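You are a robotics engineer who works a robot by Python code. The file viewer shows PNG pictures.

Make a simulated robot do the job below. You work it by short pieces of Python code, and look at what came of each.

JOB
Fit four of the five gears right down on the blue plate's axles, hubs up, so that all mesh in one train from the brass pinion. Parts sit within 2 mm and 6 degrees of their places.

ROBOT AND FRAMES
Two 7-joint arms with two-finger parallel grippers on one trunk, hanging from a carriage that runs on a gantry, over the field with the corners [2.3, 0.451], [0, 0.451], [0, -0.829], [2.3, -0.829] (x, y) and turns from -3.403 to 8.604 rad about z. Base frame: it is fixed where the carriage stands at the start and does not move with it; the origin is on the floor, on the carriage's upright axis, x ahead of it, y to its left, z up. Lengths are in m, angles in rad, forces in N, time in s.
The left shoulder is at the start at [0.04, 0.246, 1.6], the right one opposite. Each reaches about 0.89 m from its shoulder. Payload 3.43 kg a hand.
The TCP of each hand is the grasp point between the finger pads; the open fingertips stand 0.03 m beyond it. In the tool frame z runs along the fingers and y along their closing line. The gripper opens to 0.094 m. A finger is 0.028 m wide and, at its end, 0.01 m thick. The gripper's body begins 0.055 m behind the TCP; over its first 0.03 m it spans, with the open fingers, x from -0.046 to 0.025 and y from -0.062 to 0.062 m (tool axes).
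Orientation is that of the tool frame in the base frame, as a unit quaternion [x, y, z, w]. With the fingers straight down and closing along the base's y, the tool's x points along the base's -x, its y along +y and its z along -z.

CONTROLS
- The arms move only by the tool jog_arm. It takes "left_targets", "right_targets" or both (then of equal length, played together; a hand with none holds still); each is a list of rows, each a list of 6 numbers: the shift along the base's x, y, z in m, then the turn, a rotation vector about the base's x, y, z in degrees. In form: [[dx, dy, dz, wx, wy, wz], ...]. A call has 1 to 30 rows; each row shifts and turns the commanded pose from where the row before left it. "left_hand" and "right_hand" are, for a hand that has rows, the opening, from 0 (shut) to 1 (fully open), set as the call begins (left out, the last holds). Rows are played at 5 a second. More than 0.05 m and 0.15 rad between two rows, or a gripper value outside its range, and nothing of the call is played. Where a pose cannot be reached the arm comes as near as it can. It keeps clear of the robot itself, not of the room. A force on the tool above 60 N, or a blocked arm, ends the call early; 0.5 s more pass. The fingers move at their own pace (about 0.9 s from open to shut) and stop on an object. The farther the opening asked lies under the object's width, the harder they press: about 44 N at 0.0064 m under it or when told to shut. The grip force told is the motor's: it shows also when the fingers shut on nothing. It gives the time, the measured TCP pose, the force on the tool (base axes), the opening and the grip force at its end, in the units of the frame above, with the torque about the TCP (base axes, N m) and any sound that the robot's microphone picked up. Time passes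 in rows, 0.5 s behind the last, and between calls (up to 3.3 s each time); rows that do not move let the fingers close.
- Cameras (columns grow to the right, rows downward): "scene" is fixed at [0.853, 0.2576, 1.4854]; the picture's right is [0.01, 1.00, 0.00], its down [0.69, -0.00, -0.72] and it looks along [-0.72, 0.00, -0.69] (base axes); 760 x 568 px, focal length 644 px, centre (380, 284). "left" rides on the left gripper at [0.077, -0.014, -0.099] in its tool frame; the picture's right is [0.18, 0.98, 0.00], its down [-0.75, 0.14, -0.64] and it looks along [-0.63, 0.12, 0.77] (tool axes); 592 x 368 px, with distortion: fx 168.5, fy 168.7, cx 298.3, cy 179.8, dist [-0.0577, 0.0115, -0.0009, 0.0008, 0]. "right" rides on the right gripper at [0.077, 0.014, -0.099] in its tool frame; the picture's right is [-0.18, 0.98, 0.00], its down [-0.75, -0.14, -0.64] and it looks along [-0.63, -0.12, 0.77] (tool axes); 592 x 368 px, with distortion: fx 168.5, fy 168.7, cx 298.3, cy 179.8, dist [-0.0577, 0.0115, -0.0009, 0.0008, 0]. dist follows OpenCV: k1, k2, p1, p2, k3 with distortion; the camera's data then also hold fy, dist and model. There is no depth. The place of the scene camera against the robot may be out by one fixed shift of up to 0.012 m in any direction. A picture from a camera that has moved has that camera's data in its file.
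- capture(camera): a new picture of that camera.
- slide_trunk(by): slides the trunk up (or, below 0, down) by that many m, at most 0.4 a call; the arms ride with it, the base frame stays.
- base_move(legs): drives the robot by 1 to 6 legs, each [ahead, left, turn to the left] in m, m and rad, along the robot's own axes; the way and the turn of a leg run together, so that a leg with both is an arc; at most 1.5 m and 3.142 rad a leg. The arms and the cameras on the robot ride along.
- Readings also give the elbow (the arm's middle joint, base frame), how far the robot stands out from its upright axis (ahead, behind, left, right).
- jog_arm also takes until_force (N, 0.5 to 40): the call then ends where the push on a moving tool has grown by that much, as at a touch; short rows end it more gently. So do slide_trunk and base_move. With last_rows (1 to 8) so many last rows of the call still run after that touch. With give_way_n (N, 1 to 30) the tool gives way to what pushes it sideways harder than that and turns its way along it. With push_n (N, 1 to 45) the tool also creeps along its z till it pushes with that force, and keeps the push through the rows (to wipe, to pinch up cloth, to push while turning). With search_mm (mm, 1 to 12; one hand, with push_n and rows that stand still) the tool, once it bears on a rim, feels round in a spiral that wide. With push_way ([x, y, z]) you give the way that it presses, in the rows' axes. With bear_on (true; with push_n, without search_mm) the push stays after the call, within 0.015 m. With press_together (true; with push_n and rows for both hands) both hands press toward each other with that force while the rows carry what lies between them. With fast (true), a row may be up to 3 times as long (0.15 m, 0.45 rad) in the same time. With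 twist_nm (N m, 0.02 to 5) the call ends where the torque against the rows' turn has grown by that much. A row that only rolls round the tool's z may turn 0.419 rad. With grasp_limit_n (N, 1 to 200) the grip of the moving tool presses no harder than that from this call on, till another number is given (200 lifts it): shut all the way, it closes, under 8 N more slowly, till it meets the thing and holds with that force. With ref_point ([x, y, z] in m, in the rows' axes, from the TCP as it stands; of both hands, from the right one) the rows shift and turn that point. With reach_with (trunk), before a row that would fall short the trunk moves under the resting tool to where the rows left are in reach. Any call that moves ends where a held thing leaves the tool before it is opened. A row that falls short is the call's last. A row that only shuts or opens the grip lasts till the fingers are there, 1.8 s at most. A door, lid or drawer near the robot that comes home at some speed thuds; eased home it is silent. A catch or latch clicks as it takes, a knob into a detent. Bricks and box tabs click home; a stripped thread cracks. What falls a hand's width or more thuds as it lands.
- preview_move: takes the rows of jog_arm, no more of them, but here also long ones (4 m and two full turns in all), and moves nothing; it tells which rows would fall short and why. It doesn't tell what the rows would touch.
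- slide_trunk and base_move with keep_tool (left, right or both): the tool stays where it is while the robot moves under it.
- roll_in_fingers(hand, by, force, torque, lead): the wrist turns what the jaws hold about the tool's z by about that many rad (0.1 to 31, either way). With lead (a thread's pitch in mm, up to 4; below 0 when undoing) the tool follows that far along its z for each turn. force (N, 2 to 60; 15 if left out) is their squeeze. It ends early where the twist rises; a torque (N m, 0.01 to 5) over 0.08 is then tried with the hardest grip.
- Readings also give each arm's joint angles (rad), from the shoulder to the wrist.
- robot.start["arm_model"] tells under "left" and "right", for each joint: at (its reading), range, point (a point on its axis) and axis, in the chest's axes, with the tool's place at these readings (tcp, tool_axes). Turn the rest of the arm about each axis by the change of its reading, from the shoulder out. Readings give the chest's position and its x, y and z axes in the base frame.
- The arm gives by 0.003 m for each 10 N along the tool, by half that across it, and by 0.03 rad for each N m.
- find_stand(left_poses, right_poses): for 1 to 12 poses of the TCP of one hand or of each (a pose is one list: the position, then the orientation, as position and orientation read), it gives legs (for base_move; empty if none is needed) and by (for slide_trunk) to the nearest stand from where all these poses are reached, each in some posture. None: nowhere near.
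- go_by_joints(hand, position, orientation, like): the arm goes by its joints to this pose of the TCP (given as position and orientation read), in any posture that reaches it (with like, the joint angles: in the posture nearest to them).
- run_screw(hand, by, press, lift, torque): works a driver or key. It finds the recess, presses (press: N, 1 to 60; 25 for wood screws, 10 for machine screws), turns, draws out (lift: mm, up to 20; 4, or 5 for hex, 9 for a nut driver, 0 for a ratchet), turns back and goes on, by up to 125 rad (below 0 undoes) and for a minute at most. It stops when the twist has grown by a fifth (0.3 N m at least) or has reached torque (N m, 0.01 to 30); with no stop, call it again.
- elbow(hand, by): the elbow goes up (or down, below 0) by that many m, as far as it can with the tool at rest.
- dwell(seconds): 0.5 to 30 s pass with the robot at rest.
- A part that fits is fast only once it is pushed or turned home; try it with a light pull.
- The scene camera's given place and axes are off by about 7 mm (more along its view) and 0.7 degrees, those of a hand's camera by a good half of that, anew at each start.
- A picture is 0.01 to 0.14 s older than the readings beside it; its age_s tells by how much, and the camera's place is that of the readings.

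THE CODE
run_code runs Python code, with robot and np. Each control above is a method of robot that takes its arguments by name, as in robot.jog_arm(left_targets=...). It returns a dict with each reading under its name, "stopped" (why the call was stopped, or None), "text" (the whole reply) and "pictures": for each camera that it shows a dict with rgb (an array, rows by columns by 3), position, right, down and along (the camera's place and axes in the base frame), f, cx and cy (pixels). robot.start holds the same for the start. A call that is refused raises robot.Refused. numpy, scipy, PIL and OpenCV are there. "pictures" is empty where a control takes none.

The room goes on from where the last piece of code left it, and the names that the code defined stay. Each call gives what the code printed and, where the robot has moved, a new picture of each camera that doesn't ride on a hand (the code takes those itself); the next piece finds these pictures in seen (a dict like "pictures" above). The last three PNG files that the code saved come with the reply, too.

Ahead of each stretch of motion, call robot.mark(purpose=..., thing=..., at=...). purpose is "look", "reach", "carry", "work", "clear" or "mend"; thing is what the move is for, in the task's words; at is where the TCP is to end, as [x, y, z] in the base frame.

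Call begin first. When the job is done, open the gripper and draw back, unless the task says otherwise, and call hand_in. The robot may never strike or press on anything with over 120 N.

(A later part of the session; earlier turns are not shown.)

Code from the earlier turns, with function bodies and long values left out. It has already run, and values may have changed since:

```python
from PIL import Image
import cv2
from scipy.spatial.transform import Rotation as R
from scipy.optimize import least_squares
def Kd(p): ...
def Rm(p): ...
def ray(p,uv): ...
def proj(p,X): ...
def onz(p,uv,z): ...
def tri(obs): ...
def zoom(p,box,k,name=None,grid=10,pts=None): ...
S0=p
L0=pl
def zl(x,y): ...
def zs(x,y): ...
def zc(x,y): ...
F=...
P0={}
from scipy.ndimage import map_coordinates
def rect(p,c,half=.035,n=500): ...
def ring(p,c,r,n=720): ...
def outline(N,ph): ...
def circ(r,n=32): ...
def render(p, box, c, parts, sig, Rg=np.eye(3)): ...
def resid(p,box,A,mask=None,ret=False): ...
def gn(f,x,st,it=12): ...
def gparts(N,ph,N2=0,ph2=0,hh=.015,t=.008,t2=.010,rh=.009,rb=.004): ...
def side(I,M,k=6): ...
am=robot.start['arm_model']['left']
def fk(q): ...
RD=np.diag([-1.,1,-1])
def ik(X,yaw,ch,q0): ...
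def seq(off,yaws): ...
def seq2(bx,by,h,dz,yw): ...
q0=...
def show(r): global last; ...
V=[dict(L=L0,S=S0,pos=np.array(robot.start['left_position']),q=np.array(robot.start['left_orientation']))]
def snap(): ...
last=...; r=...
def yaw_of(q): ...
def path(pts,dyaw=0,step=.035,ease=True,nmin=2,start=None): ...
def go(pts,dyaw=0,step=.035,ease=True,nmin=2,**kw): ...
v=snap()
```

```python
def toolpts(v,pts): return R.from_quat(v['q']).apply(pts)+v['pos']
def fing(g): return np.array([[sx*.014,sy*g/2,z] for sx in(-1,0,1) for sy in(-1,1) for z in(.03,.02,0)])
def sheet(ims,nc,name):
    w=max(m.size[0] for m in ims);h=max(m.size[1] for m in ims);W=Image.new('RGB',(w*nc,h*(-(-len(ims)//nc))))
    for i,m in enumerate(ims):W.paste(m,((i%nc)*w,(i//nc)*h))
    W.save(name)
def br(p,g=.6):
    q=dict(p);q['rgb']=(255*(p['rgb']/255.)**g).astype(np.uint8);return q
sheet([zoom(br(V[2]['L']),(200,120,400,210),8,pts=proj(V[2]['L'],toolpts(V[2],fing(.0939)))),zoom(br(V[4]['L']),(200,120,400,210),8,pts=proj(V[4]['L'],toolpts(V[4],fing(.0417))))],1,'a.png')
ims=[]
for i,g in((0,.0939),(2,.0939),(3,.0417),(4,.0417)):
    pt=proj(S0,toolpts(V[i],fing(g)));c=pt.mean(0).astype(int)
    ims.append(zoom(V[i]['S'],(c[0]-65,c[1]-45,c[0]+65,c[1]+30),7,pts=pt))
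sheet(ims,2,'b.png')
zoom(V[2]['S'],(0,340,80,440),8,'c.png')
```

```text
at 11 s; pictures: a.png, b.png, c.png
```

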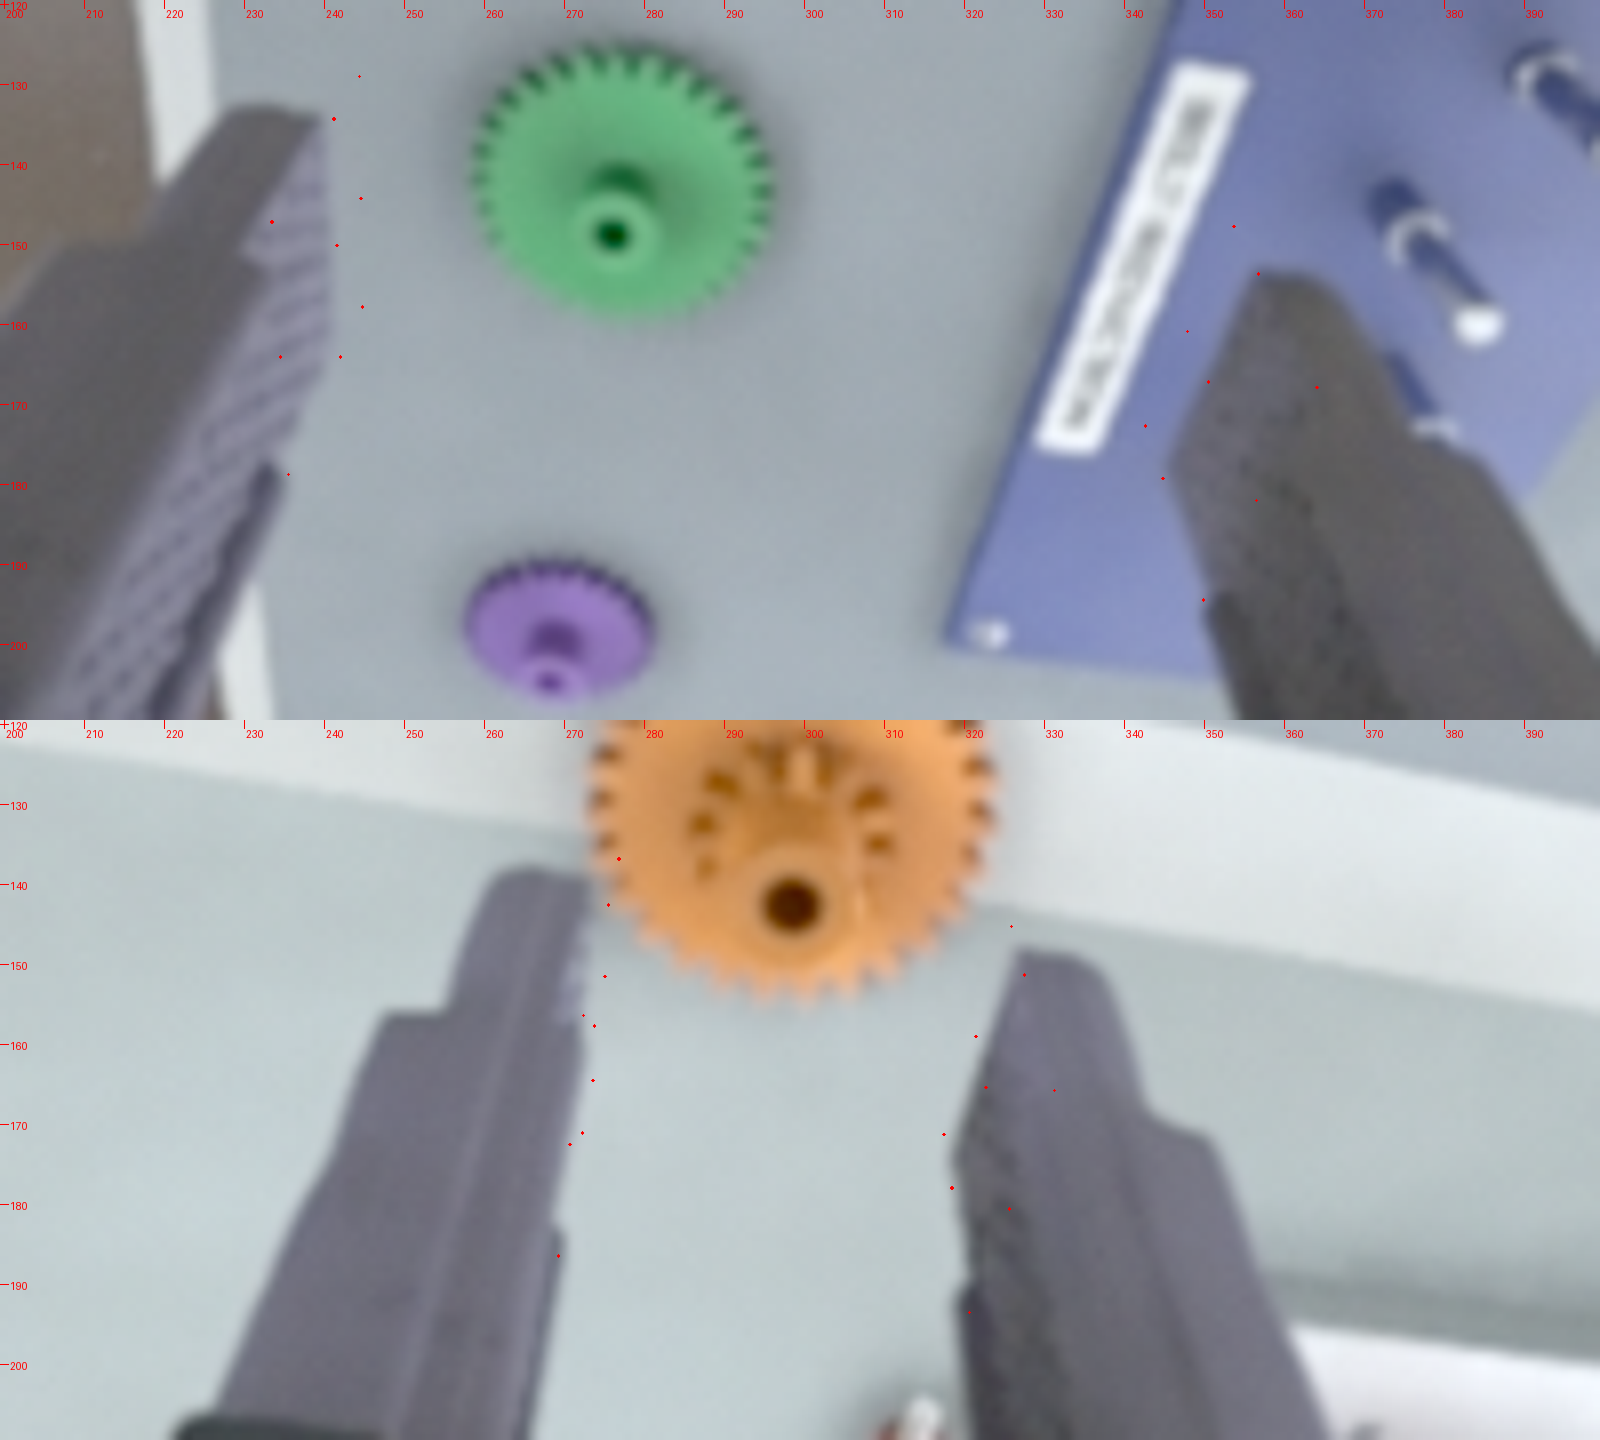

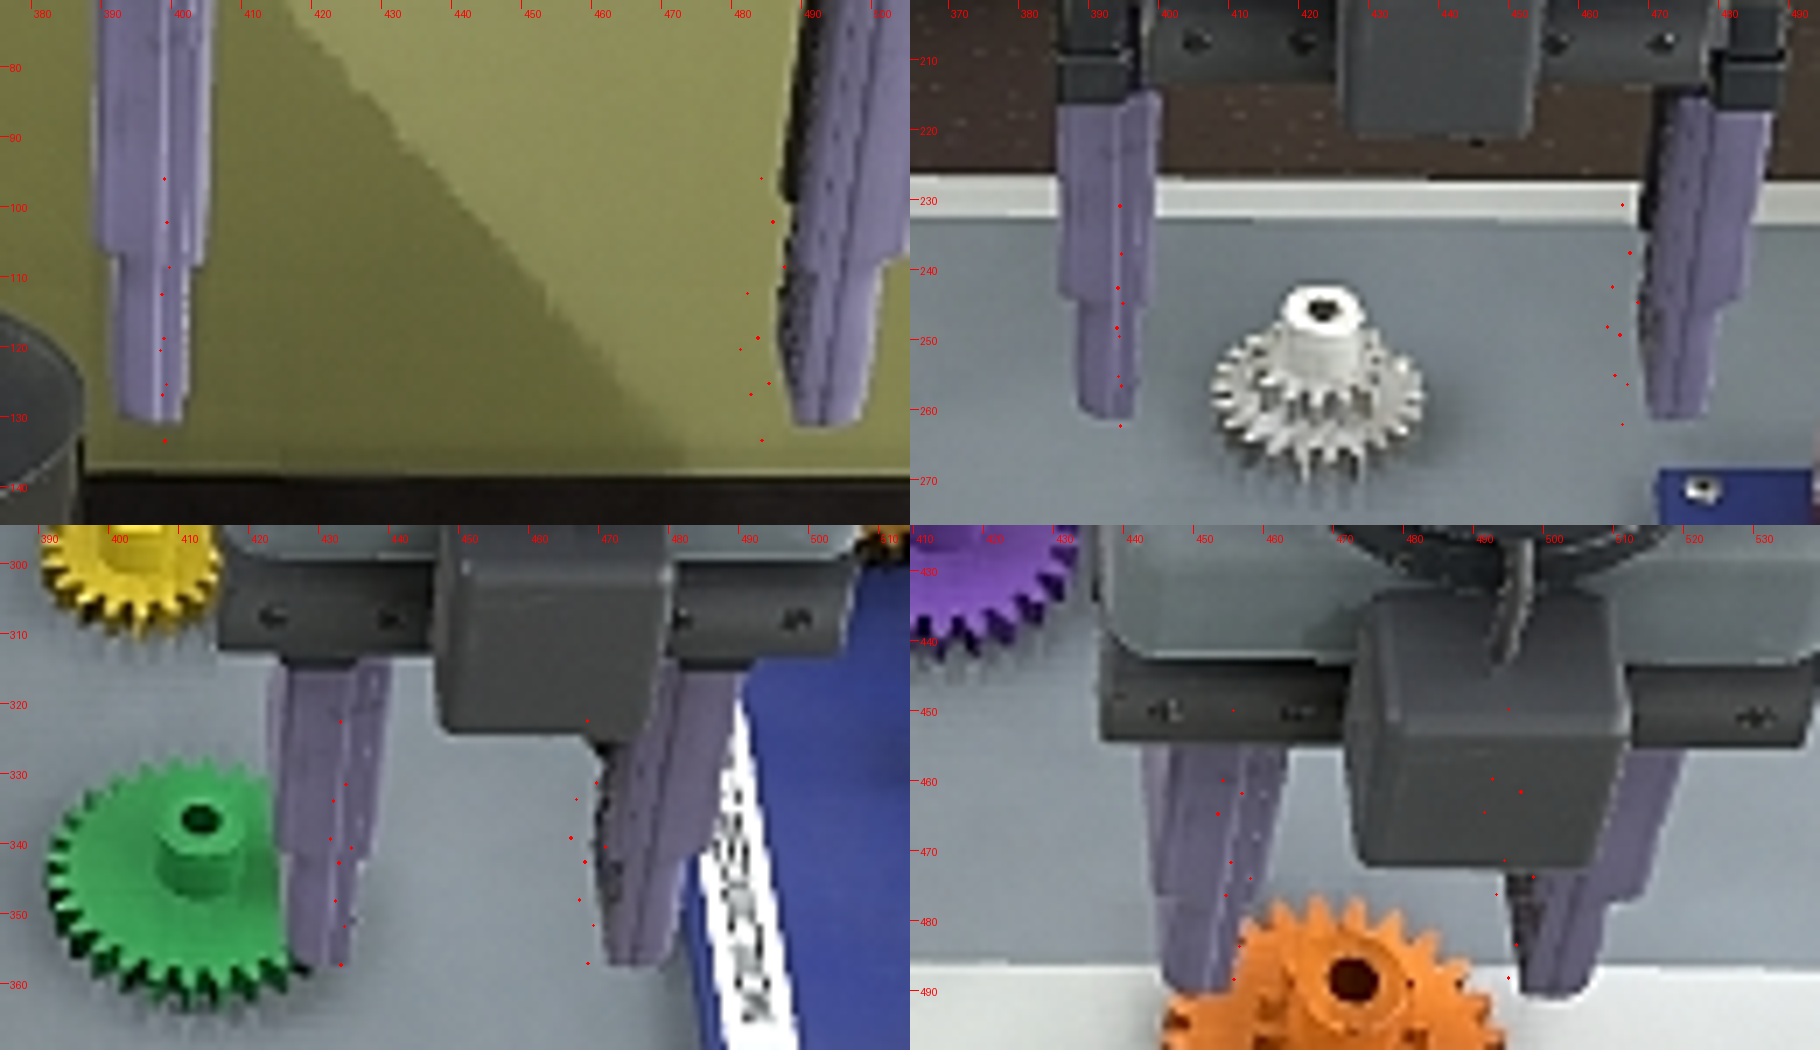

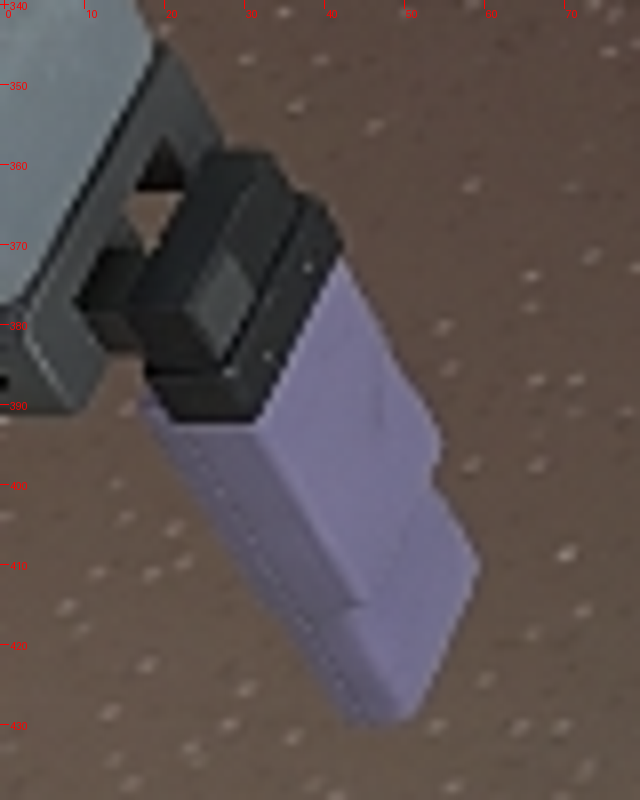

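```python
def blob(p,uv,r,dark=True,ch=None):
    g=p['rgb'].astype(float); g=g.max(2) if dark else g.min(2)
    u=np.array(uv,float)
    for it in range(4):
        a=np.arange(-r,r+.01,.2);X,Y=np.meshgrid(a,a);m=X*X+Y*Y<=r*r
        I=map_coordinates(g,[Y+u[1],X+u[0]],order=3,mode='nearest');I=-I if dark else I
        th=(np.percentile(I[m],98)+np.percentile(I[m],25))/2
        w=np.clip((I-th)/6+.5,0,1)*m;u=u+[(w*X).sum()/w.sum(),(w*Y).sum()/w.sum()]
    return u
OB=[] # (view or 'S', name, uv, sigma)
gears=['white','yellow','green','purple','orange']
for k,(a,b) in F.items():
    if k in gears: a=blob(S0,a,5 if k!='white' else 4)
    if k[0]=='a': a=(a[0],a[1]+.5)
    OB.append(('S',k,np.array(a),.25 if k in gears else .4))
    for vi in(0,1):
        if k in gears: OB.append((vi,k,blob(V[vi]['L'],b,dict(white=4.5,yellow=3.5,green=3,purple=1.8,orange=1.6)[k]),.25 if k in gears[:3] else .4))
        elif k!='pin': OB.append((vi,k,blob(V[vi]['L'],b,3.5,False),.35))
        else: OB.append((vi,k,blob(V[vi]['L'],b,2.5,False),.35))
z3=lambda x,y:(x/3-.5,y/3-.5);z4=lambda x,y:(150+x/4-.5,y/4-.5)
for vi,k,uv,r,dk in [(2,'yellow',z3(828,247),6,1),(2,'green',z3(830,447),4,1),(2,'purple',z3(806,615),2,1),(2,'pin',z3(1188,319),3.5,0),(2,'a1',z3(1208,416),5,0),(2,'a2',z3(1154,481),5,0),(2,'s1',z3(1150,137),7,0),(2,'s3',z3(972,597),4,0),
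   (3,'green',z4(484,111),9,1),(3,'orange',z4(571,844),2.6,1),(3,'a2',z4(1263,112),10,0),(3,'a3',z4(1230,359),8,0),(3,'a4',z4(1035,510),7,0),(3,'s3',z4(765,577),5,0),(3,'s4',z4(1036,627),5,0),(4,'orange',z4(596,572),6,1)]:
    u=blob(V[vi]['L'],uv,r,dk);OB.append((vi,k,u,.2 if dk else .35));print(vi,k,np.round(u-uv,2))
FO=[(2,'L',.0939,1,-1,(240.1,133.6),.6),(2,'L',.0939,-1,-1,(241,164.5),1.5),(2,'L',.0939,1,1,(356.4,152.8),.6),(2,'L',.0939,-1,1,(345.5,177.6),.8),
(4,'L',.0417,1,-1,(273.2,139),.6),(4,'L',.0417,1,1,(326.6,147.9),.6),(4,'L',.0417,-1,1,(318.3,174.5),.8),
(0,'S',.0939,-1,-1,(401.4,131.1),.6),(0,'S',.0939,-1,1,(488.8,131.4),.6),(2,'S',.0939,-1,-1,(396.5,261.4),.6),(2,'S',.0939,-1,1,(469.8,261.4),.6),
(3,'S',.0417,-1,-1,(434.5,357.6),.6),(3,'S',.0417,-1,1,(470.9,357.6),.6),(4,'S',.0417,-1,-1,(456.2,490.8),.6),(4,'S',.0417,-1,1,(496.5,491),.6)]
def adj(p,dt,dr):
    q=dict(p);M=R.from_rotvec(dr).apply(Rm(p));q['right'],q['down'],q['along']=M;q['position']=np.array(p['position'])+dt;return q
def camL(v,c,e=np.zeros(6)):
    Rt=R.from_quat(v['q']);return adj(v['L'],Rt.apply(c[:3])+e[:3],Rt.apply(c[3:6])+e[3:])
PT=dict(P0)
def BA(verbose=True):
    global CL,CS,SC,PT,EV,FW
    names=sorted({o[1] for o in OB});vs=sorted({o[0] for o in OB if o[0]!='S'})
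    def un(x):
        return x[:6],x[6:12],x[12:15],{k:x[15+3*i:18+3*i] for i,k in enumerate(names)},{v:x[15+3*len(names)+6*i:21+3*len(names)+6*i] for i,v in enumerate(vs)}
    def f(x):
        cl,cs_,fw,P,E=un(x);cam={v:camL(V[v],cl,E[v]) for v in vs};cam['S']=adj(S0,cs_[:3],cs_[3:])
        r=[(proj(cam[v],P[k])[0]-uv)/s for v,k,uv,s in OB]
        for v,c,g,sx,sy,uv,s in FO:
            X=toolpts(V[v],[sx*fw[0],sy*(g/2+fw[1]),fw[2]]);r.append((proj(cam['S'] if c=='S' else camL(V[v],cl),X)[0]-uv)/s)
        r+=[cl[:3]/.003,cl[3:]/.006,cs_[:3]/.007,cs_[3:]/.012,(fw-[.011,0,.03])/[.002,.001,.0007]]
        for v in vs:r+=[E[v][:3]/.0003,E[v][3:]/.001]
        r.append(np.array([P['yellow'][2]-P['green'][2],P['purple'][2]-P['green'][2],P['white'][2]-P['orange'][2],P['a3'][2]-P['a4'][2],P['s1'][2]-P['s3'][2],P['s3'][2]-P['s4'][2],P['a1'][2]+P['a3'][2]-2*P['a2'][2]])/.0003)
        return np.concatenate(r)
    x0=np.r_[np.zeros(12),.011,0,.03,np.concatenate([PT[k] for k in names]),np.zeros(6*len(vs))]
    s=least_squares(f,x0,x_scale=1e-3,loss='soft_l1',f_scale=1.5)
    CL,CS,FW,P,EV=un(s.x);PT.update(P);SC=adj(S0,CS[:3],CS[3:])
    sd=un(np.sqrt(np.diag(np.linalg.inv(s.jac.T@s.jac))))
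    if verbose:
        print('rms',np.sqrt(np.mean(s.fun**2)));print('CL',np.round(CL*1e3,1),np.round(sd[0]*1e3,1),'CS',np.round(CS*1e3,1),'FW',np.round(FW*1e3,1))
        for k in names:print(k,np.round(P[k]*1e3,1),np.round(sd[3][k]*1e3,1))
        for v in vs:print(v,np.round(EV[v]*1e3,2))
        for i,o in enumerate(OB):
            e=s.fun[2*i:2*i+2]
            if np.abs(e).max()>2:print('out',o[:2],np.round(e*o[3],2))
        print([round(np.linalg.norm((PT[a]-PT[b])[:2])*1000,2) for a,b in [('pin','a1'),('a1','a2'),('a2','a3'),('a3','a4')]])
BA()
```

```text
2 yellow [-0.3   0.68]
2 green [-0.11  0.41]
2 purple [0.02 0.31]
2 pin [0.34 0.33]
2 a1 [0.3  0.83]
2 a2 [0.26 0.44]
2 s1 [-0.46  0.86]
2 s3 [0.3  0.39]
3 green [0.1  0.31]
3 orange [0.02 0.18]
3 a2 [-0.31  0.82]
3 a3 [0.62 0.27]
3 a4 [0.4  0.51]
3 s3 [ 0.55 -0.11]
3 s4 [0.27 0.11]
4 orange [0.06 0.18]
rms 0.8102534425805891
CL [-1.4  1.2  7.4 -1.1  4.6  4.1] [0.5 0.4 1.  2.4 1.8 2.1] CS [-10.3   2.1  -1.3   1.5  -9.    9.1] FW [13.7  0.6 29.8]
a1 [209.3 468.9 840. ] [0.6 0.7 1.2]
a2 [239.8 454.2 849.8] [0.6 0.5 1.1]
a3 [277.7 472.  859.7] [0.5 0.6 1.1]
a4 [317.6 448.7 859.7] [0.5 0.5 1.1]
green [267.1 304.2 820.3] [0.5 0.4 1.1]
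orange [494.8 361.2 829.7] [0.4 0.3 1.1]
pin [176.2 450.3 818.5] [0.6 0.8 1.4]
purple [393.8 300.9 820.3] [0.5 0.4 1.1]
s1 [120.6 408.4 806.5] [0.7 0.7 1.2]
s3 [371.3 408.8 806.6] [0.6 0.5 1.1]
s4 [372.  515.  806.7] [0.6 0.6 1.1]
white [ 86.8 325.7 829.8] [0.7 0.7 1.1]
yellow [178.1 294.  820.7] [0.6 0.5 1.1]
0 [ 0.3   0.3   0.05  1.94 -1.82 -0.31]
1 [-0.06 -0.07 -0.01 -0.53  0.59  0.08]
2 [-0.1  -0.17 -0.3  -1.    0.42  0.02]
3 [-0.4   0.22  0.16  0.56  0.77  0.41]
4 [ 0.25 -0.08  0.11 -0.1  -0.46 -0.09]
out ('S', 'yellow') [0.02 1.16]
out (1, 's3') [ 0.08 -1.04]
out (1, 's4') [-0.36 -1.2 ]
[np.float64(37.92), np.float64(33.92), np.float64(41.85), np.float64(46.17)]
at 11 s; pictures: none, as the robot has not moved
```

```python
NN=dict(orange=(26,12),white=(22,14),green=(28,0),yellow=(18,0),purple=(23,0))
def gp(k,ph,ph2=None,**kw):
    d=dict(hh=.014,t=.008,t2=.010,rh=.0085,rb=.0041);d.update(kw)
    return gparts(NN[k][0],ph,NN[k][1],ph if ph2 is None else ph2,**d)
def boxfor(p,c,r,z0,z1,m=4):
    o=circ(r);u=proj(p,np.vstack([np.c_[o,np.full(32,z0)],np.c_[o,np.full(32,z1)],np.c_[circ(.009),np.zeros(32)]])+c)
    H,W_=p['rgb'].shape[:2]
    return (max(0,int(u[:,0].min())-m),max(0,int(u[:,1].min())-m),min(W_,int(u[:,0].max())+m+1),min(H,int(u[:,1].max())+m+1))
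ims=[]
p=camL(V[4],CL);c=PT['orange'];box=boxfor(p,c,.028,-.032,-.024)
A=lambda x:render(p,box,x[:3],gp('orange',x[3],x[4],hh=x[5],rh=x[6],rb=x[7]),x[8])
x,e=gn(lambda x:resid(p,box,A(x)),[*c,.02,.06,.014,.0085,.004,.9],[3e-4,3e-4,5e-4,.015,.02,5e-4,3e-4,3e-4,.1]);print(np.round(x,4),e);ims.append(side(*resid(p,box,A(x),ret=True),8))
for p,sg in((SC,.4),(camL(V[2],CL,EV[2]),.9)):
    c=PT['pin'];box=boxfor(p,c,.014,-.01,0,2)
    A=lambda x:render(p,box,np.r_[x[:2],c[2]],[(outline(12,x[2]),-.009,0),(circ(.002),0,0)],sg)
    ph=min((np.std(resid(p,box,A(np.r_[c[:2],f]))),f) for f in np.arange(12)/12*np.pi/6)[1]
    x,e=gn(lambda x:resid(p,box,A(x)),[*c[:2],ph],[3e-4,3e-4,.02]);print(np.round(x,4),np.degrees(x[2]),e);ims.append(side(*resid(p,box,A(x),ret=True),14))
sheet(ims,3,'a.png')
```

```text
[0.4885 0.3602 0.8414 0.0544 0.1057 0.0114 0.0079 0.0029 2.3246] 18.892212170155968
[0.1765 0.4497 0.5271] 30.198123015572083 13.940068588886188
[ 0.1761  0.4499 -0.0026] -0.1501249028922885 14.640754050392909
at 11 s; pictures: a.png
```

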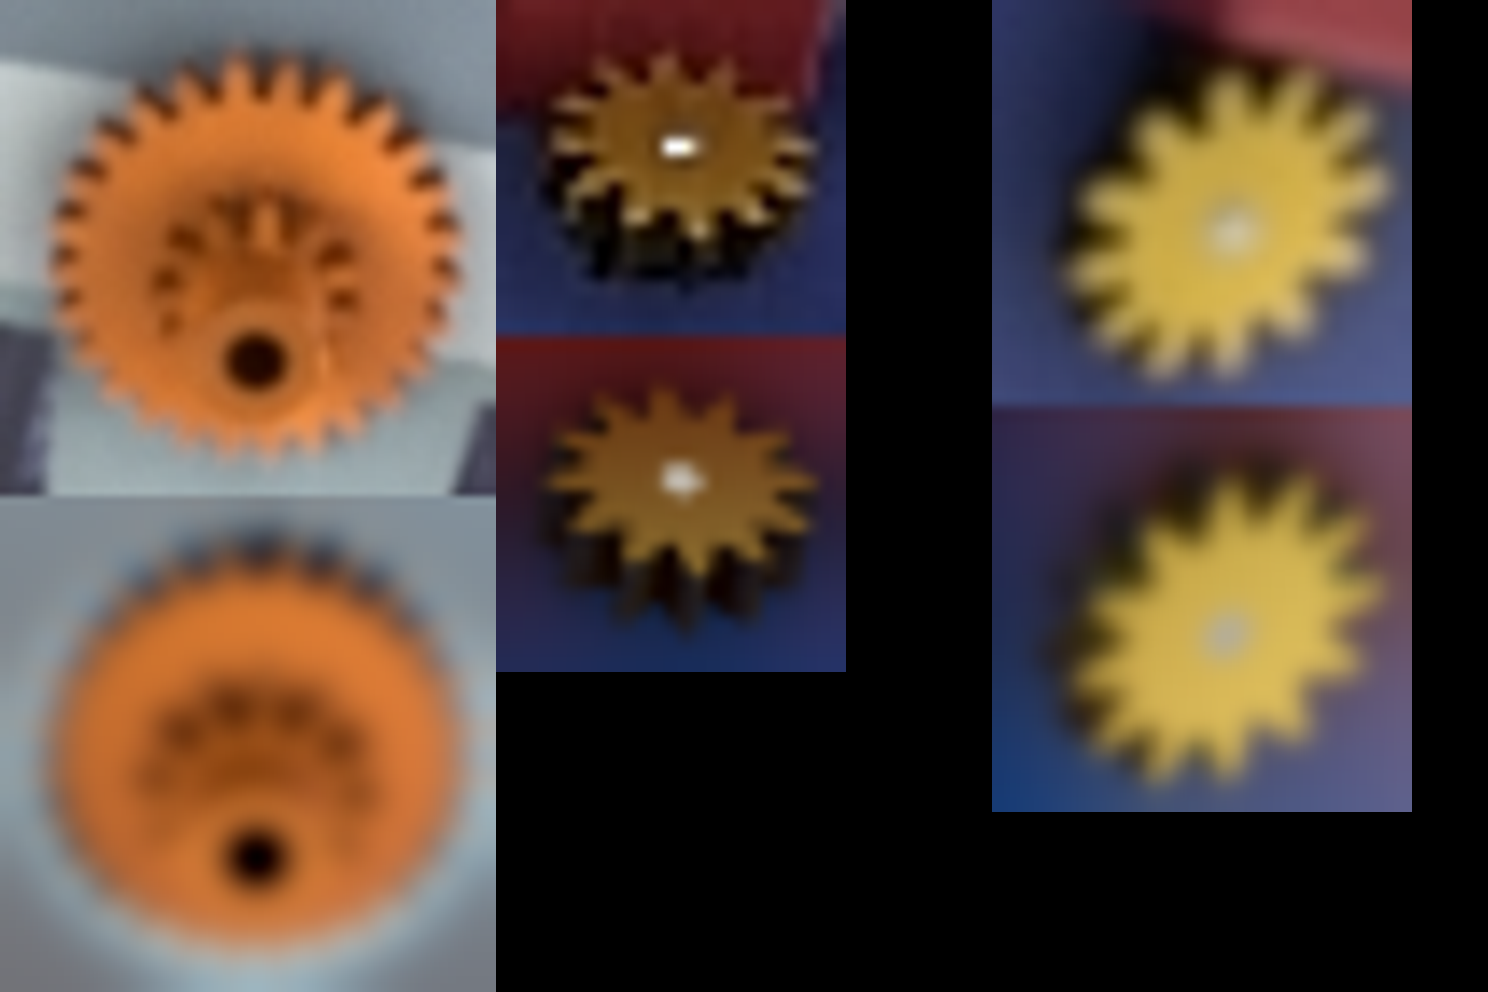

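```python
def outline(N,ph):
    r=N*.001;pts=[]
    prof=[(r-.0025,.0017),(r,.0014),(r+.002,.0006)]
    for i in range(N):
        a=ph+i*2*np.pi/N
        for rr,w in prof: pts.append((rr,a-w/rr))
        for rr,w in prof[::-1]: pts.append((rr,a+w/rr))
    pts=np.array(pts);return np.c_[pts[:,0]*np.cos(pts[:,1]),pts[:,0]*np.sin(pts[:,1])]
def chroma(p):
    q=dict(p);a=p['rgb'].astype(float);q['rgb']=128+a-a.mean(2,keepdims=True);return q
ims=[]
for p,sg in((camL(V[4],CL),1.),(SC,.6)):
    p=chroma(p);c=PT['orange'];box=boxfor(p,c,.028,-.032,-.024)
    A=lambda x:render(p,box,x[:3],gp('orange',x[3],x[4],hh=x[5]),x[6])
    x,e=gn(lambda x:resid(p,box,np.delete(A(x),[-3,-4],2)),[*c,.02,.06,.014,sg],[3e-4,3e-4,5e-4,.015,.02,5e-4,.1],20);print(np.round(x,4),e);ims.append(side(*resid(p,box,A(x),ret=True),8))
p=camL(V[4],CL);o=outline(26,.03)
ims.append(zoom(p,(262,95,335,165),10,pts=proj(p,np.vstack([np.c_[o,np.full(len(o),-.024)],np.c_[circ(.0085),np.zeros(32)]])+PT['orange'])))
sheet(ims,3,'a.png')
```

```text
[0.4944 0.3614 0.8294 0.0272 0.0929 0.0134 1.4121] 3.000064662116765
[0.4953 0.3612 0.8304 0.0248 0.0598 0.0143 0.9525] 3.7011601762827913
at 11 s; pictures: none, as the robot has not moved
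```

```python
robot.mark(purpose='reach',thing='orange gear',at=[0.4948,0.3612,0.849])
r=go([[.4948,.3612,.849]],step=.012,until_force=5)
if not r['stopped']:
    v=snap()
    r=robot.jog_arm(left_targets=[[0]*6],left_hand=0);show(r)
    v2=snap()
    sheet([zoom(v['L'],(240,100,360,210),7),zoom(v2['L'],(240,100,360,210),7),zoom(v['S'],(415,440,535,540),7),zoom(v2['S'],(415,440,535,540),7)],2,'a.png')
```

```text
{'stopped': None, 'clock': 13.2, 'left_position': [0.495, 0.3599, 0.8509], 'left_orientation': [0.0, 1.0, 0.0, -0.002], 'left_wrist_force': [0.4, 0.4, -0.4], 'left_torque': [-0.05, -0.02, 0.01], 'left_finger_gap': 0.0417, 'left_finger_force': 0.1}
{'stopped': None, 'clock': 14.3, 'left_position': [0.4951, 0.36, 0.8512], 'left_orientation': [0.0, 1.0, 0.0, -0.002], 'left_wrist_force': [0.4, 0.9, 0.7], 'left_torque': [0.01, 0.01, -0.03], 'left_finger_gap': 0.0148, 'left_finger_force': 44.2}
at 14 s; pictures: scene, a.png
```

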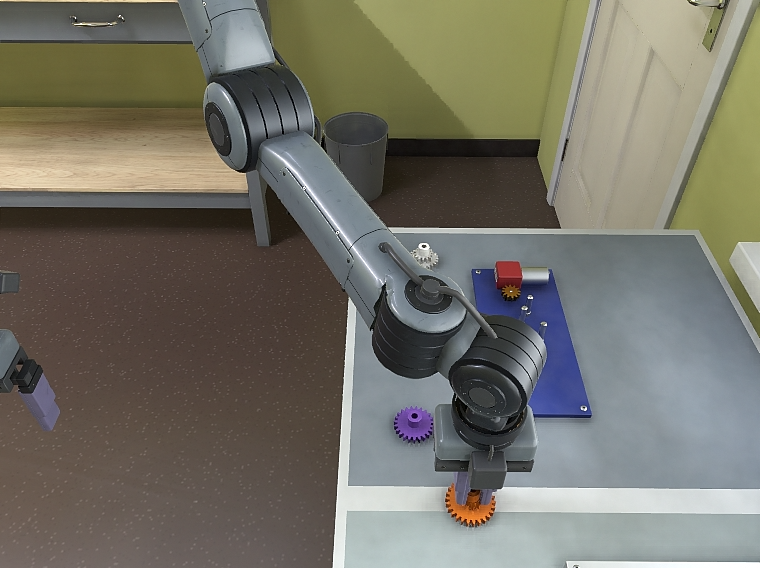

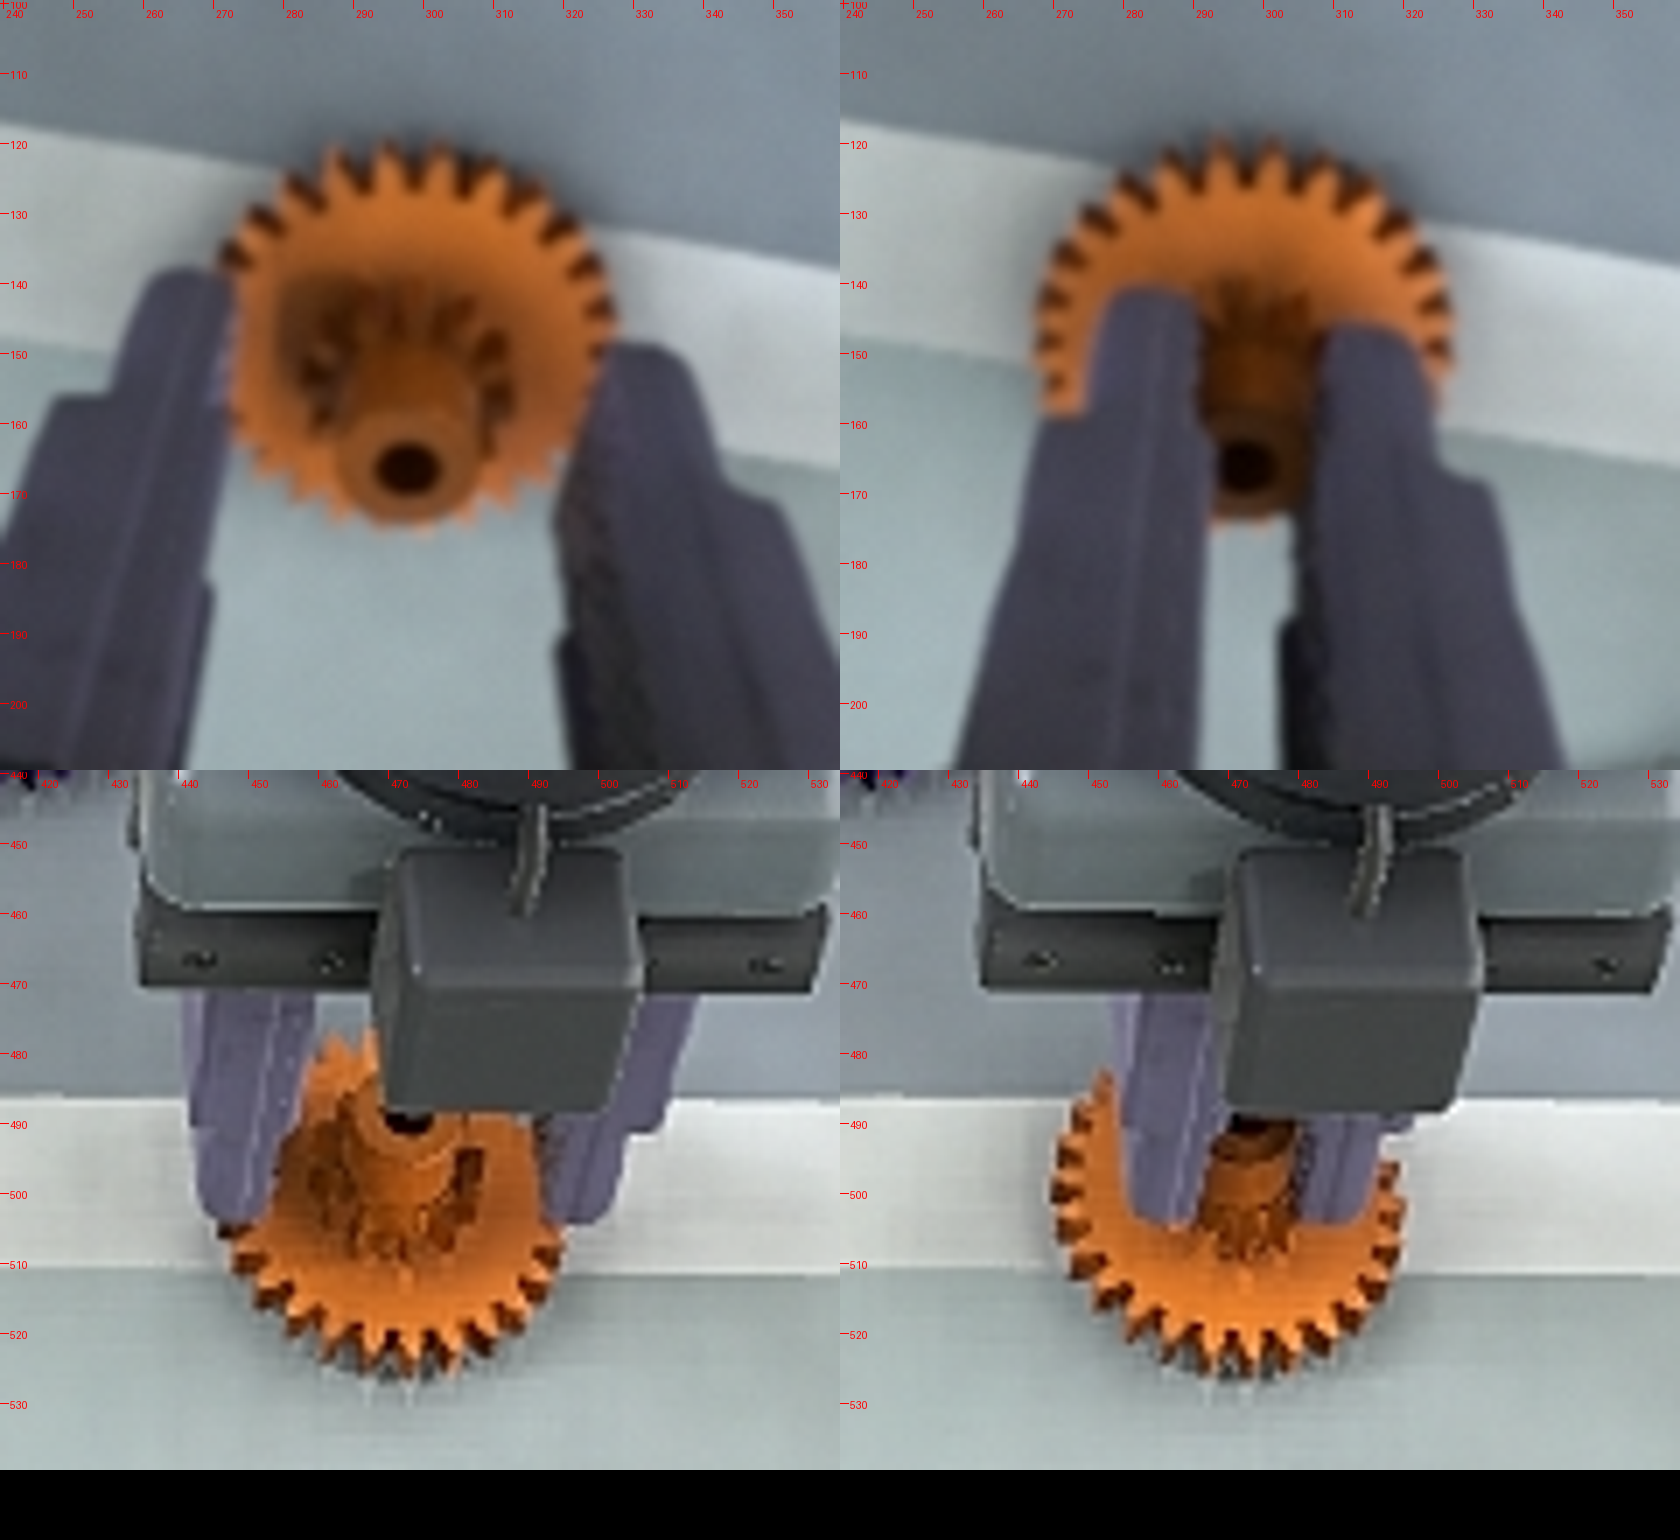

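```python
u=blob(V[5]['L'],(240+409/7-.5,100+468/7-.5),7);OB.append((5,'orange',u,.2))
def meshphase(cA,NA,phA,cB,NB):
    th=np.arctan2(cB[1]-cA[1],cB[0]-cA[0]);return (th+np.pi-(phA-th)*NA/NB+np.pi/NB)%(2*np.pi/NB)
def wrap(a,N):
    p_=2*np.pi/N;return (a+p_/2)%p_-p_/2
print(np.degrees(meshphase(PT['pin'],12,0,PT['a1'],26)))
robot.mark(purpose='carry',thing='orange gear',at=[0.2093,0.469,0.862])
r=go([[.495,.36,.895],[.39,.40,.935],[.24,.457,.935]],dyaw=6.5,step=.04)
v=snap();print(len(V)-1)
sheet([zoom(v['L'],(220,20,400,200),5),zoom(v['S'],(460,230,610,380),6)],2,'a.png')
```

```text
8.262301957792475
{'stopped': None, 'clock': 17.0, 'left_position': [0.2407, 0.4582, 0.9334], 'left_orientation': [-0.057, 0.998, -0.001, 0.001], 'left_wrist_force': [-0.2, 0.2, 0.6], 'left_torque': [-0.03, 0.02, 0.02], 'left_finger_gap': 0.0148, 'left_finger_force': 44.3}
7
at 17 s; pictures: scene, a.png
```

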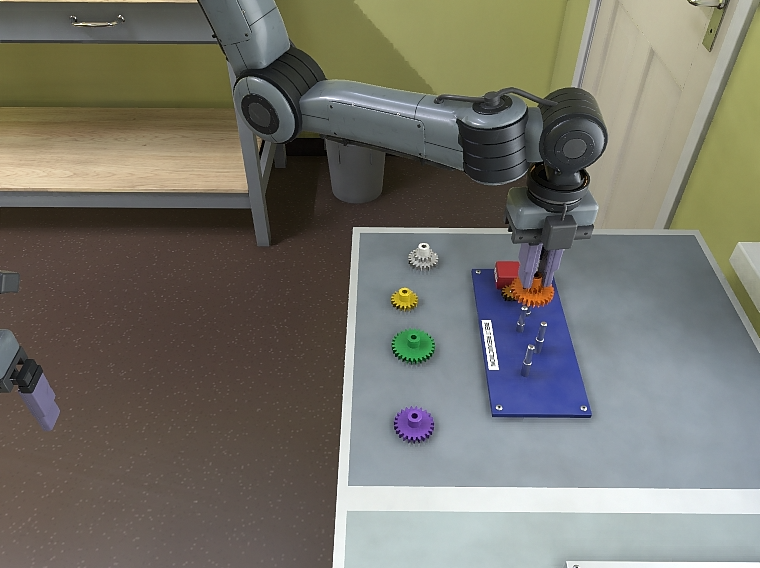

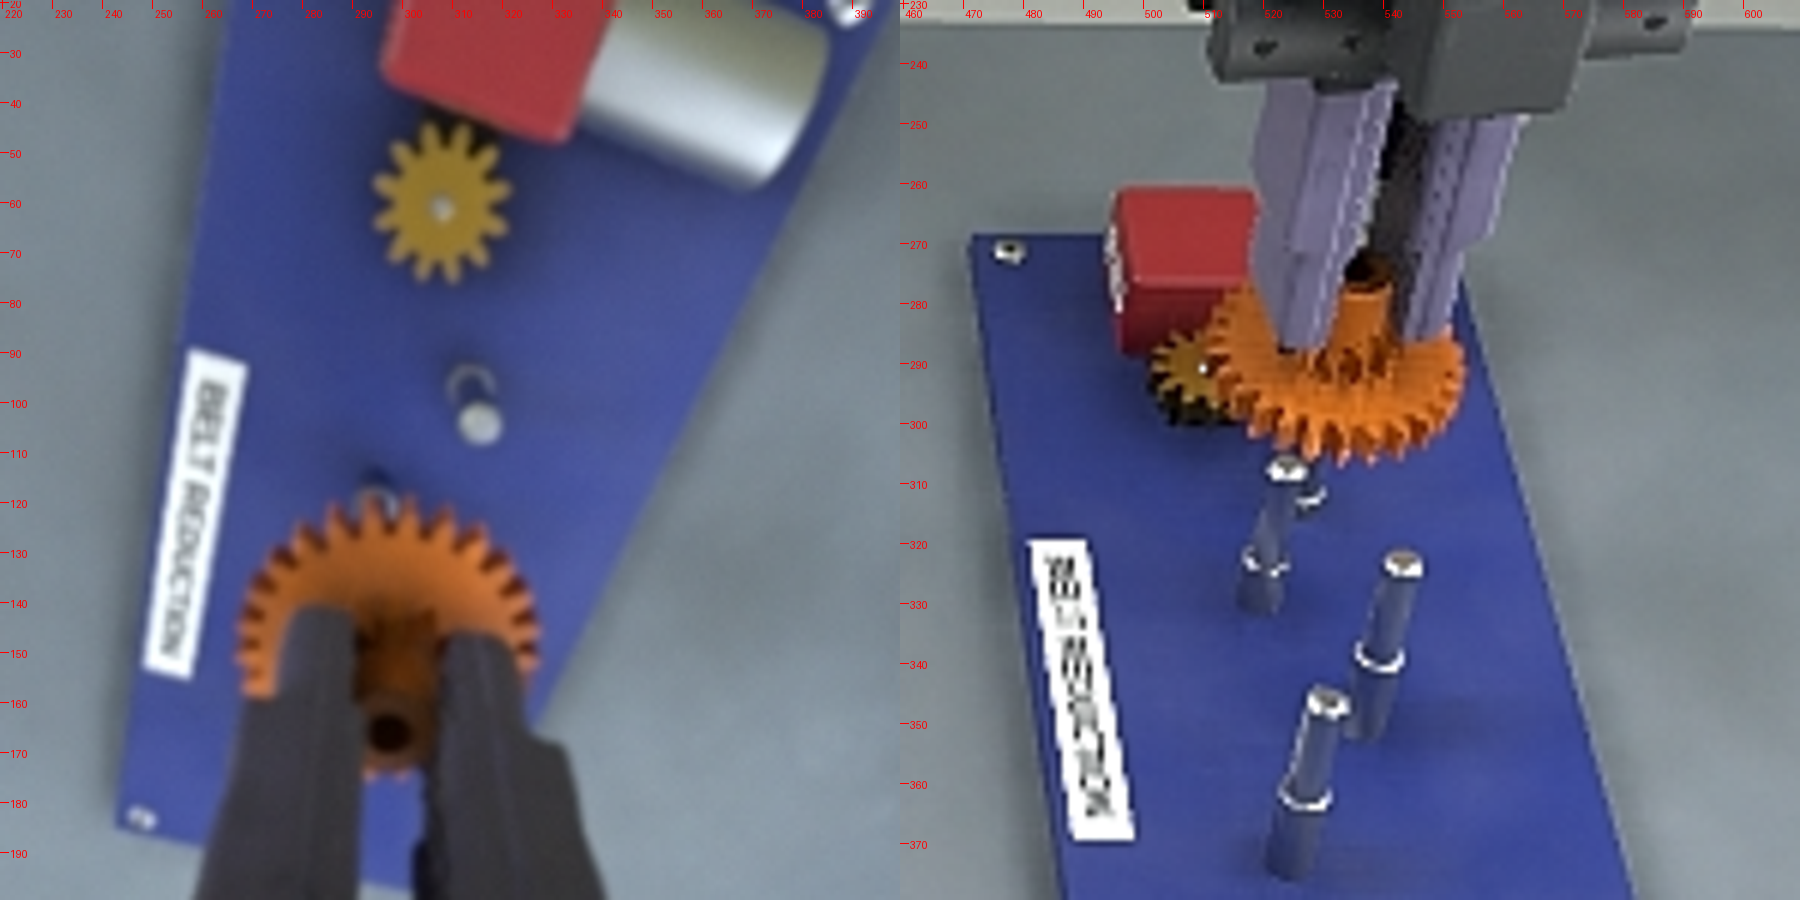

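```python
def addobs(vi,items):
    p=camL(V[vi],CL)
    for k,r_,dk in items:
        u0=proj(p,PT[k])[0]
        if not(8<u0[0]<584 and 8<u0[1]<230): print(k,'out');continue
        u=blob(p,u0,r_,dk);OB.append((vi,k,u,.2 if dk else .3));print(k,np.round(u,1),np.round(u-u0,2))
addobs(7,[('pin',4.5,0),('a1',6.5,0),('s3',4.5,0),('yellow',7,1),('green',5,1),('purple',3,1)])
OB[:]=[o for o in OB if o[:2] not in(('S','yellow'),(1,'s3'),(1,'s4'))]+[('S','yellow',np.array(F['yellow'][0]),.4)]
BA()
# finger mask in the hand camera with the jaws on a hub
FM=np.ones((368,592),np.uint8)
cv2.fillPoly(FM,[np.array([(274,143),(278,138),(291,139),(293,160),(293,240),(240,240),(265,157),(272,156)]),np.array([(306,143),(319,144),(325,150),(327,164),(336,166),(352,240),(302,240),(303,170)])],0)
def inhand(vi,k,z0,ph0,use_chroma=True):
    v=V[vi];p=camL(v,CL);Rt=R.from_quat(v['q']);Rg=Rt.as_matrix()@RD
    q=chroma(p) if use_chroma else p
    H=.032 if NN[k][1] else .022
    box=boxfor(p,v['pos']+[0,0,-z0],NN[k][0]*.001+.002,-H,-H+.008);m=FM[box[1]:box[3],box[0]:box[2]]
    A=lambda x:np.delete(render(q,box,v['pos']+Rg@[x[0],x[1],-z0],gp(k,x[2],x[3]),x[4],Rg),[-3,-4],2)
    x,e=gn(lambda x:resid(q,box,A(x),m),[0,0,ph0[0],ph0[1],1.3 if use_chroma else .9],[3e-4,3e-4,.015,.03,.1],20)
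    u=blob(p,proj(p,v['pos']+Rg@[x[0],x[1],-z0])[0],6);b=Rg.T@(onz(p,u,v['pos'][2]-z0)-v['pos'])
    print('in hand mm',np.round(x[:2]*1e3,2),'phase',np.degrees(x[2:4]).round(1),'sig',x[4].round(2),'rms',round(e,2),'bore',np.round(b*1e3,2))
    o=outline(NN[k][0],x[2]);pts=proj(p,(np.vstack([np.c_[o,np.full(len(o),-H+.008)],np.c_[circ(.0041),np.zeros(32)]])+[x[0],x[1],-z0])@Rg.T+v['pos'])
    return x,zoom(br(p,.8),box,12,pts=pts)
z0=.8512-PT['orange'][2]
x,i1=inhand(7,'orange',z0,(.026,.08));x2,i2=inhand(7,'orange',z0,(.026,.08),False)
sheet([i1,i2],2,'a.png')
p=camL(V[7],CL,EV[7]);c=PT['pin'];box=boxfor(p,c,.014,-.01,0,2)
A=lambda x:render(p,box,np.r_[x[:2],c[2]-.0005],[(outline(12,x[2]),-.008,0),(circ(.002),0,0)],.9)
xp,e=gn(lambda x:resid(p,box,A(x)),[*c[:2],0],[3e-4,3e-4,.02]);print(np.round(xp,4),np.degrees(xp[2]),e)
print(yaw_of(V[7]['q']))
```

```text
pin [308.   61.3] [-0.43  0.51]
a1 [315.6 104.4] [-0.2   0.17]
s3 [247.9 183.9] [-0.23  1.14]
yellow out
green [169.4 108.4] [0.55 0.49]
purple [180.8 184.1] [0.75 0.72]
rms 0.7023727344387453
CL [-0.9  1.   7.1 -2.8  3.   5.4] [0.5 0.3 1.  2.  1.6 1.7] CS [-8.   1.9 -3.8  2.7 -4.8  9.6] FW [13.8  0.6 29.8]
a1 [209.2 468.7 840.9] [0.5 0.5 1.1]
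a2 [240.  454.2 850.6] [0.5 0.5 1. ]
a3 [277.8 472.  860.4] [0.5 0.5 1. ]
a4 [317.7 448.8 860.4] [0.5 0.5 1. ]
green [267.1 304.4 820.4] [0.4 0.4 1. ]
orange [495.2 361.3 830.6] [0.4 0.3 1. ]
pin [176.3 450.  819.9] [0.5 0.5 1.3]
purple [394.2 301.2 820.5] [0.5 0.4 1. ]
s1 [120.8 408.5 807.6] [0.6 0.6 1.1]
s3 [371.5 408.7 807.7] [0.5 0.4 1.1]
s4 [372.1 514.8 807.7] [0.6 0.6 1.1]
white [ 87.  325.9 830.7] [0.6 0.6 1.1]
yellow [178.3 294.2 820.3] [0.5 0.5 1. ]
0 [ 0.27  0.28  0.03  1.58 -1.67 -0.12]
1 [-0.12 -0.13  0.05 -0.64  0.48  0.27]
2 [ 0.03 -0.07 -0.4  -0.62  0.21  0.27]
3 [-0.26  0.32  0.31  0.69  0.27  0.48]
4 [ 0.87  0.08  0.24  0.16 -0.97  0.  ]
5 [-0.29 -0.46 -0.23 -0.45  0.5  -0.24]
7 [-0.08 -0.04  0.   -0.18  0.55 -0.73]
[np.float64(37.77), np.float64(34.07), np.float64(41.83), np.float64(46.17)]
in hand mm [1.24 0.24] phase [2.1 3.5] sig 1.34 rms 3.94 bore [  0.83   0.45 -20.61]
in hand mm [0.86 0.2 ] phase [2.  3.7] sig 1.09 rms 15.25 bore [  0.83   0.45 -20.61]
[ 0.1763  0.4498 -0.0054] -0.3074379394774818 10.490531754983413
[-0.11469652 -0.11469652  6.53770155]
at 17 s; pictures: a.png
```

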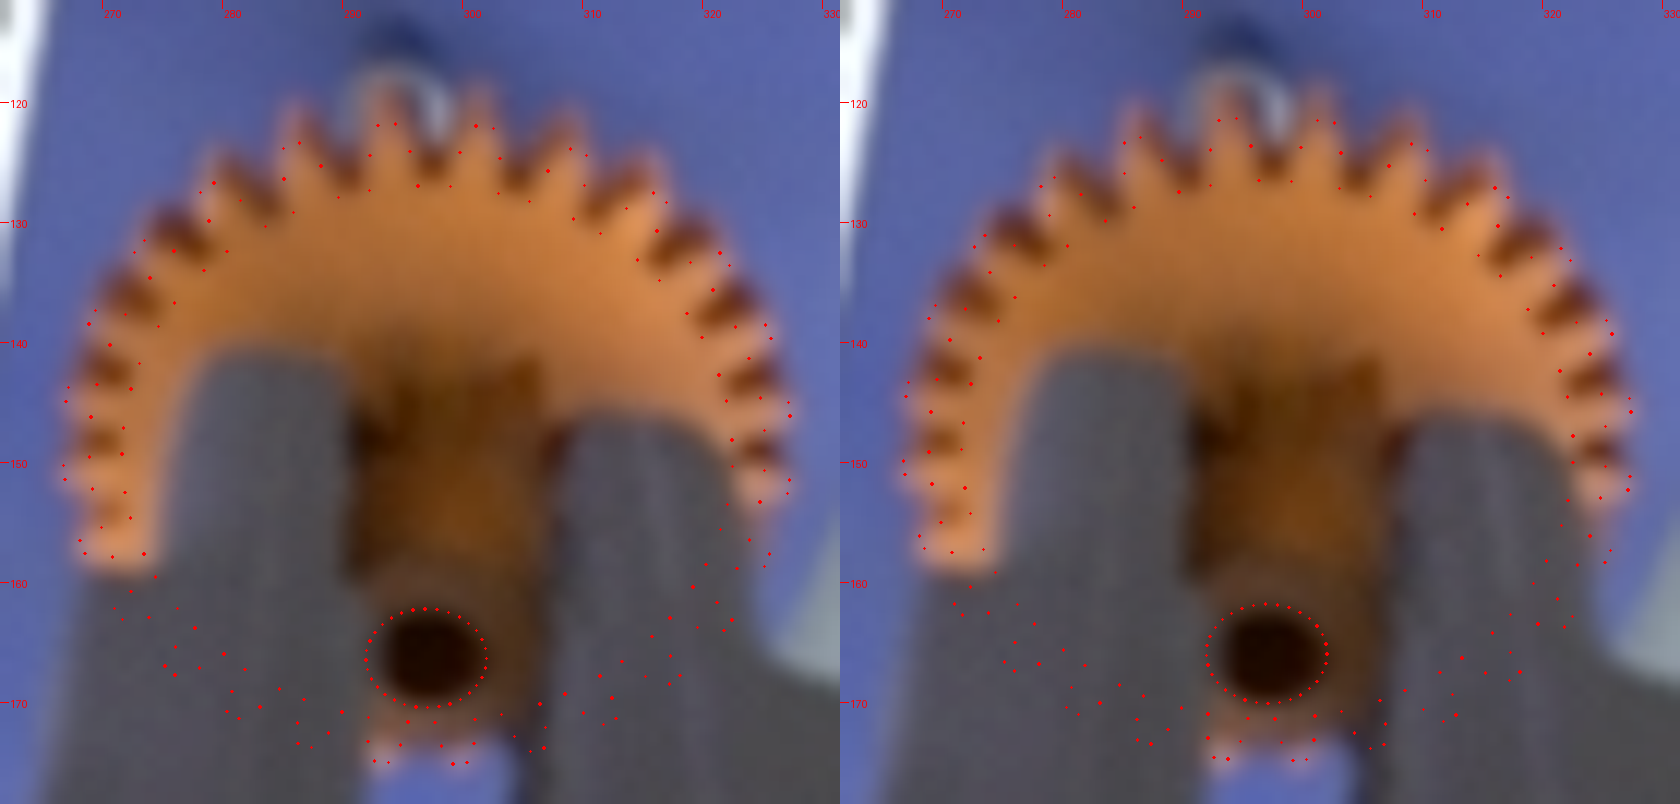

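```python
IH=np.array([.00085,.00025,-z0])
def gearpos(r=None):
    r=r or last;return np.array(r['left_position'])+R.from_quat(r['left_orientation']).as_matrix()@RD@IH
r=go([[.2084,.4684,.922],[.2084,.4684,.907]],step=.018)
v=snap();vi=len(V)-1
addobs(vi,[('pin',5,0),('s1',9,0),('s3',4.5,0),('yellow',8,1),('green',5,1)]);BA(False)
print(np.round(EV[vi]*1e3,2),np.round((gearpos()-PT['a1'])*1e3,2),yaw_of(v['q']))
o=outline(26,np.radians(2+yaw_of(v['q'])[2]))
sheet([zoom(v['L'],(220,20,400,200),5),zoom(v['S'],(490,250,580,340),10,pts=proj(SC,np.c_[o,np.full(len(o),-.024)]+gearpos()))],2,'a.png')
```

```text
{'stopped': None, 'clock': 18.2, 'left_position': [0.2063, 0.4695, 0.9075], 'left_orientation': [-0.057, 0.998, -0.001, 0.001], 'left_wrist_force': [0.0, 1.2, -0.3], 'left_torque': [0.0, 0.02, 0.01], 'left_finger_gap': 0.0148, 'left_finger_force': 44.0}
pin [288.   96.7] [-0.53  0.48]
s1 [256.8   9.1] [-1.31  0.25]
s3 [236.4 207.5] [0.27 1.89]
yellow [115.6  47.2] [1.15 1.36]
green [151.6 139.7] [0.65 0.43]
[-0.21  0.04  0.08 -0.32  0.5  -1.26] [-2.17  1.1  45.76] [-0.11469652 -0.11469652  6.53770155]
at 18 s; pictures: scene, a.png
```

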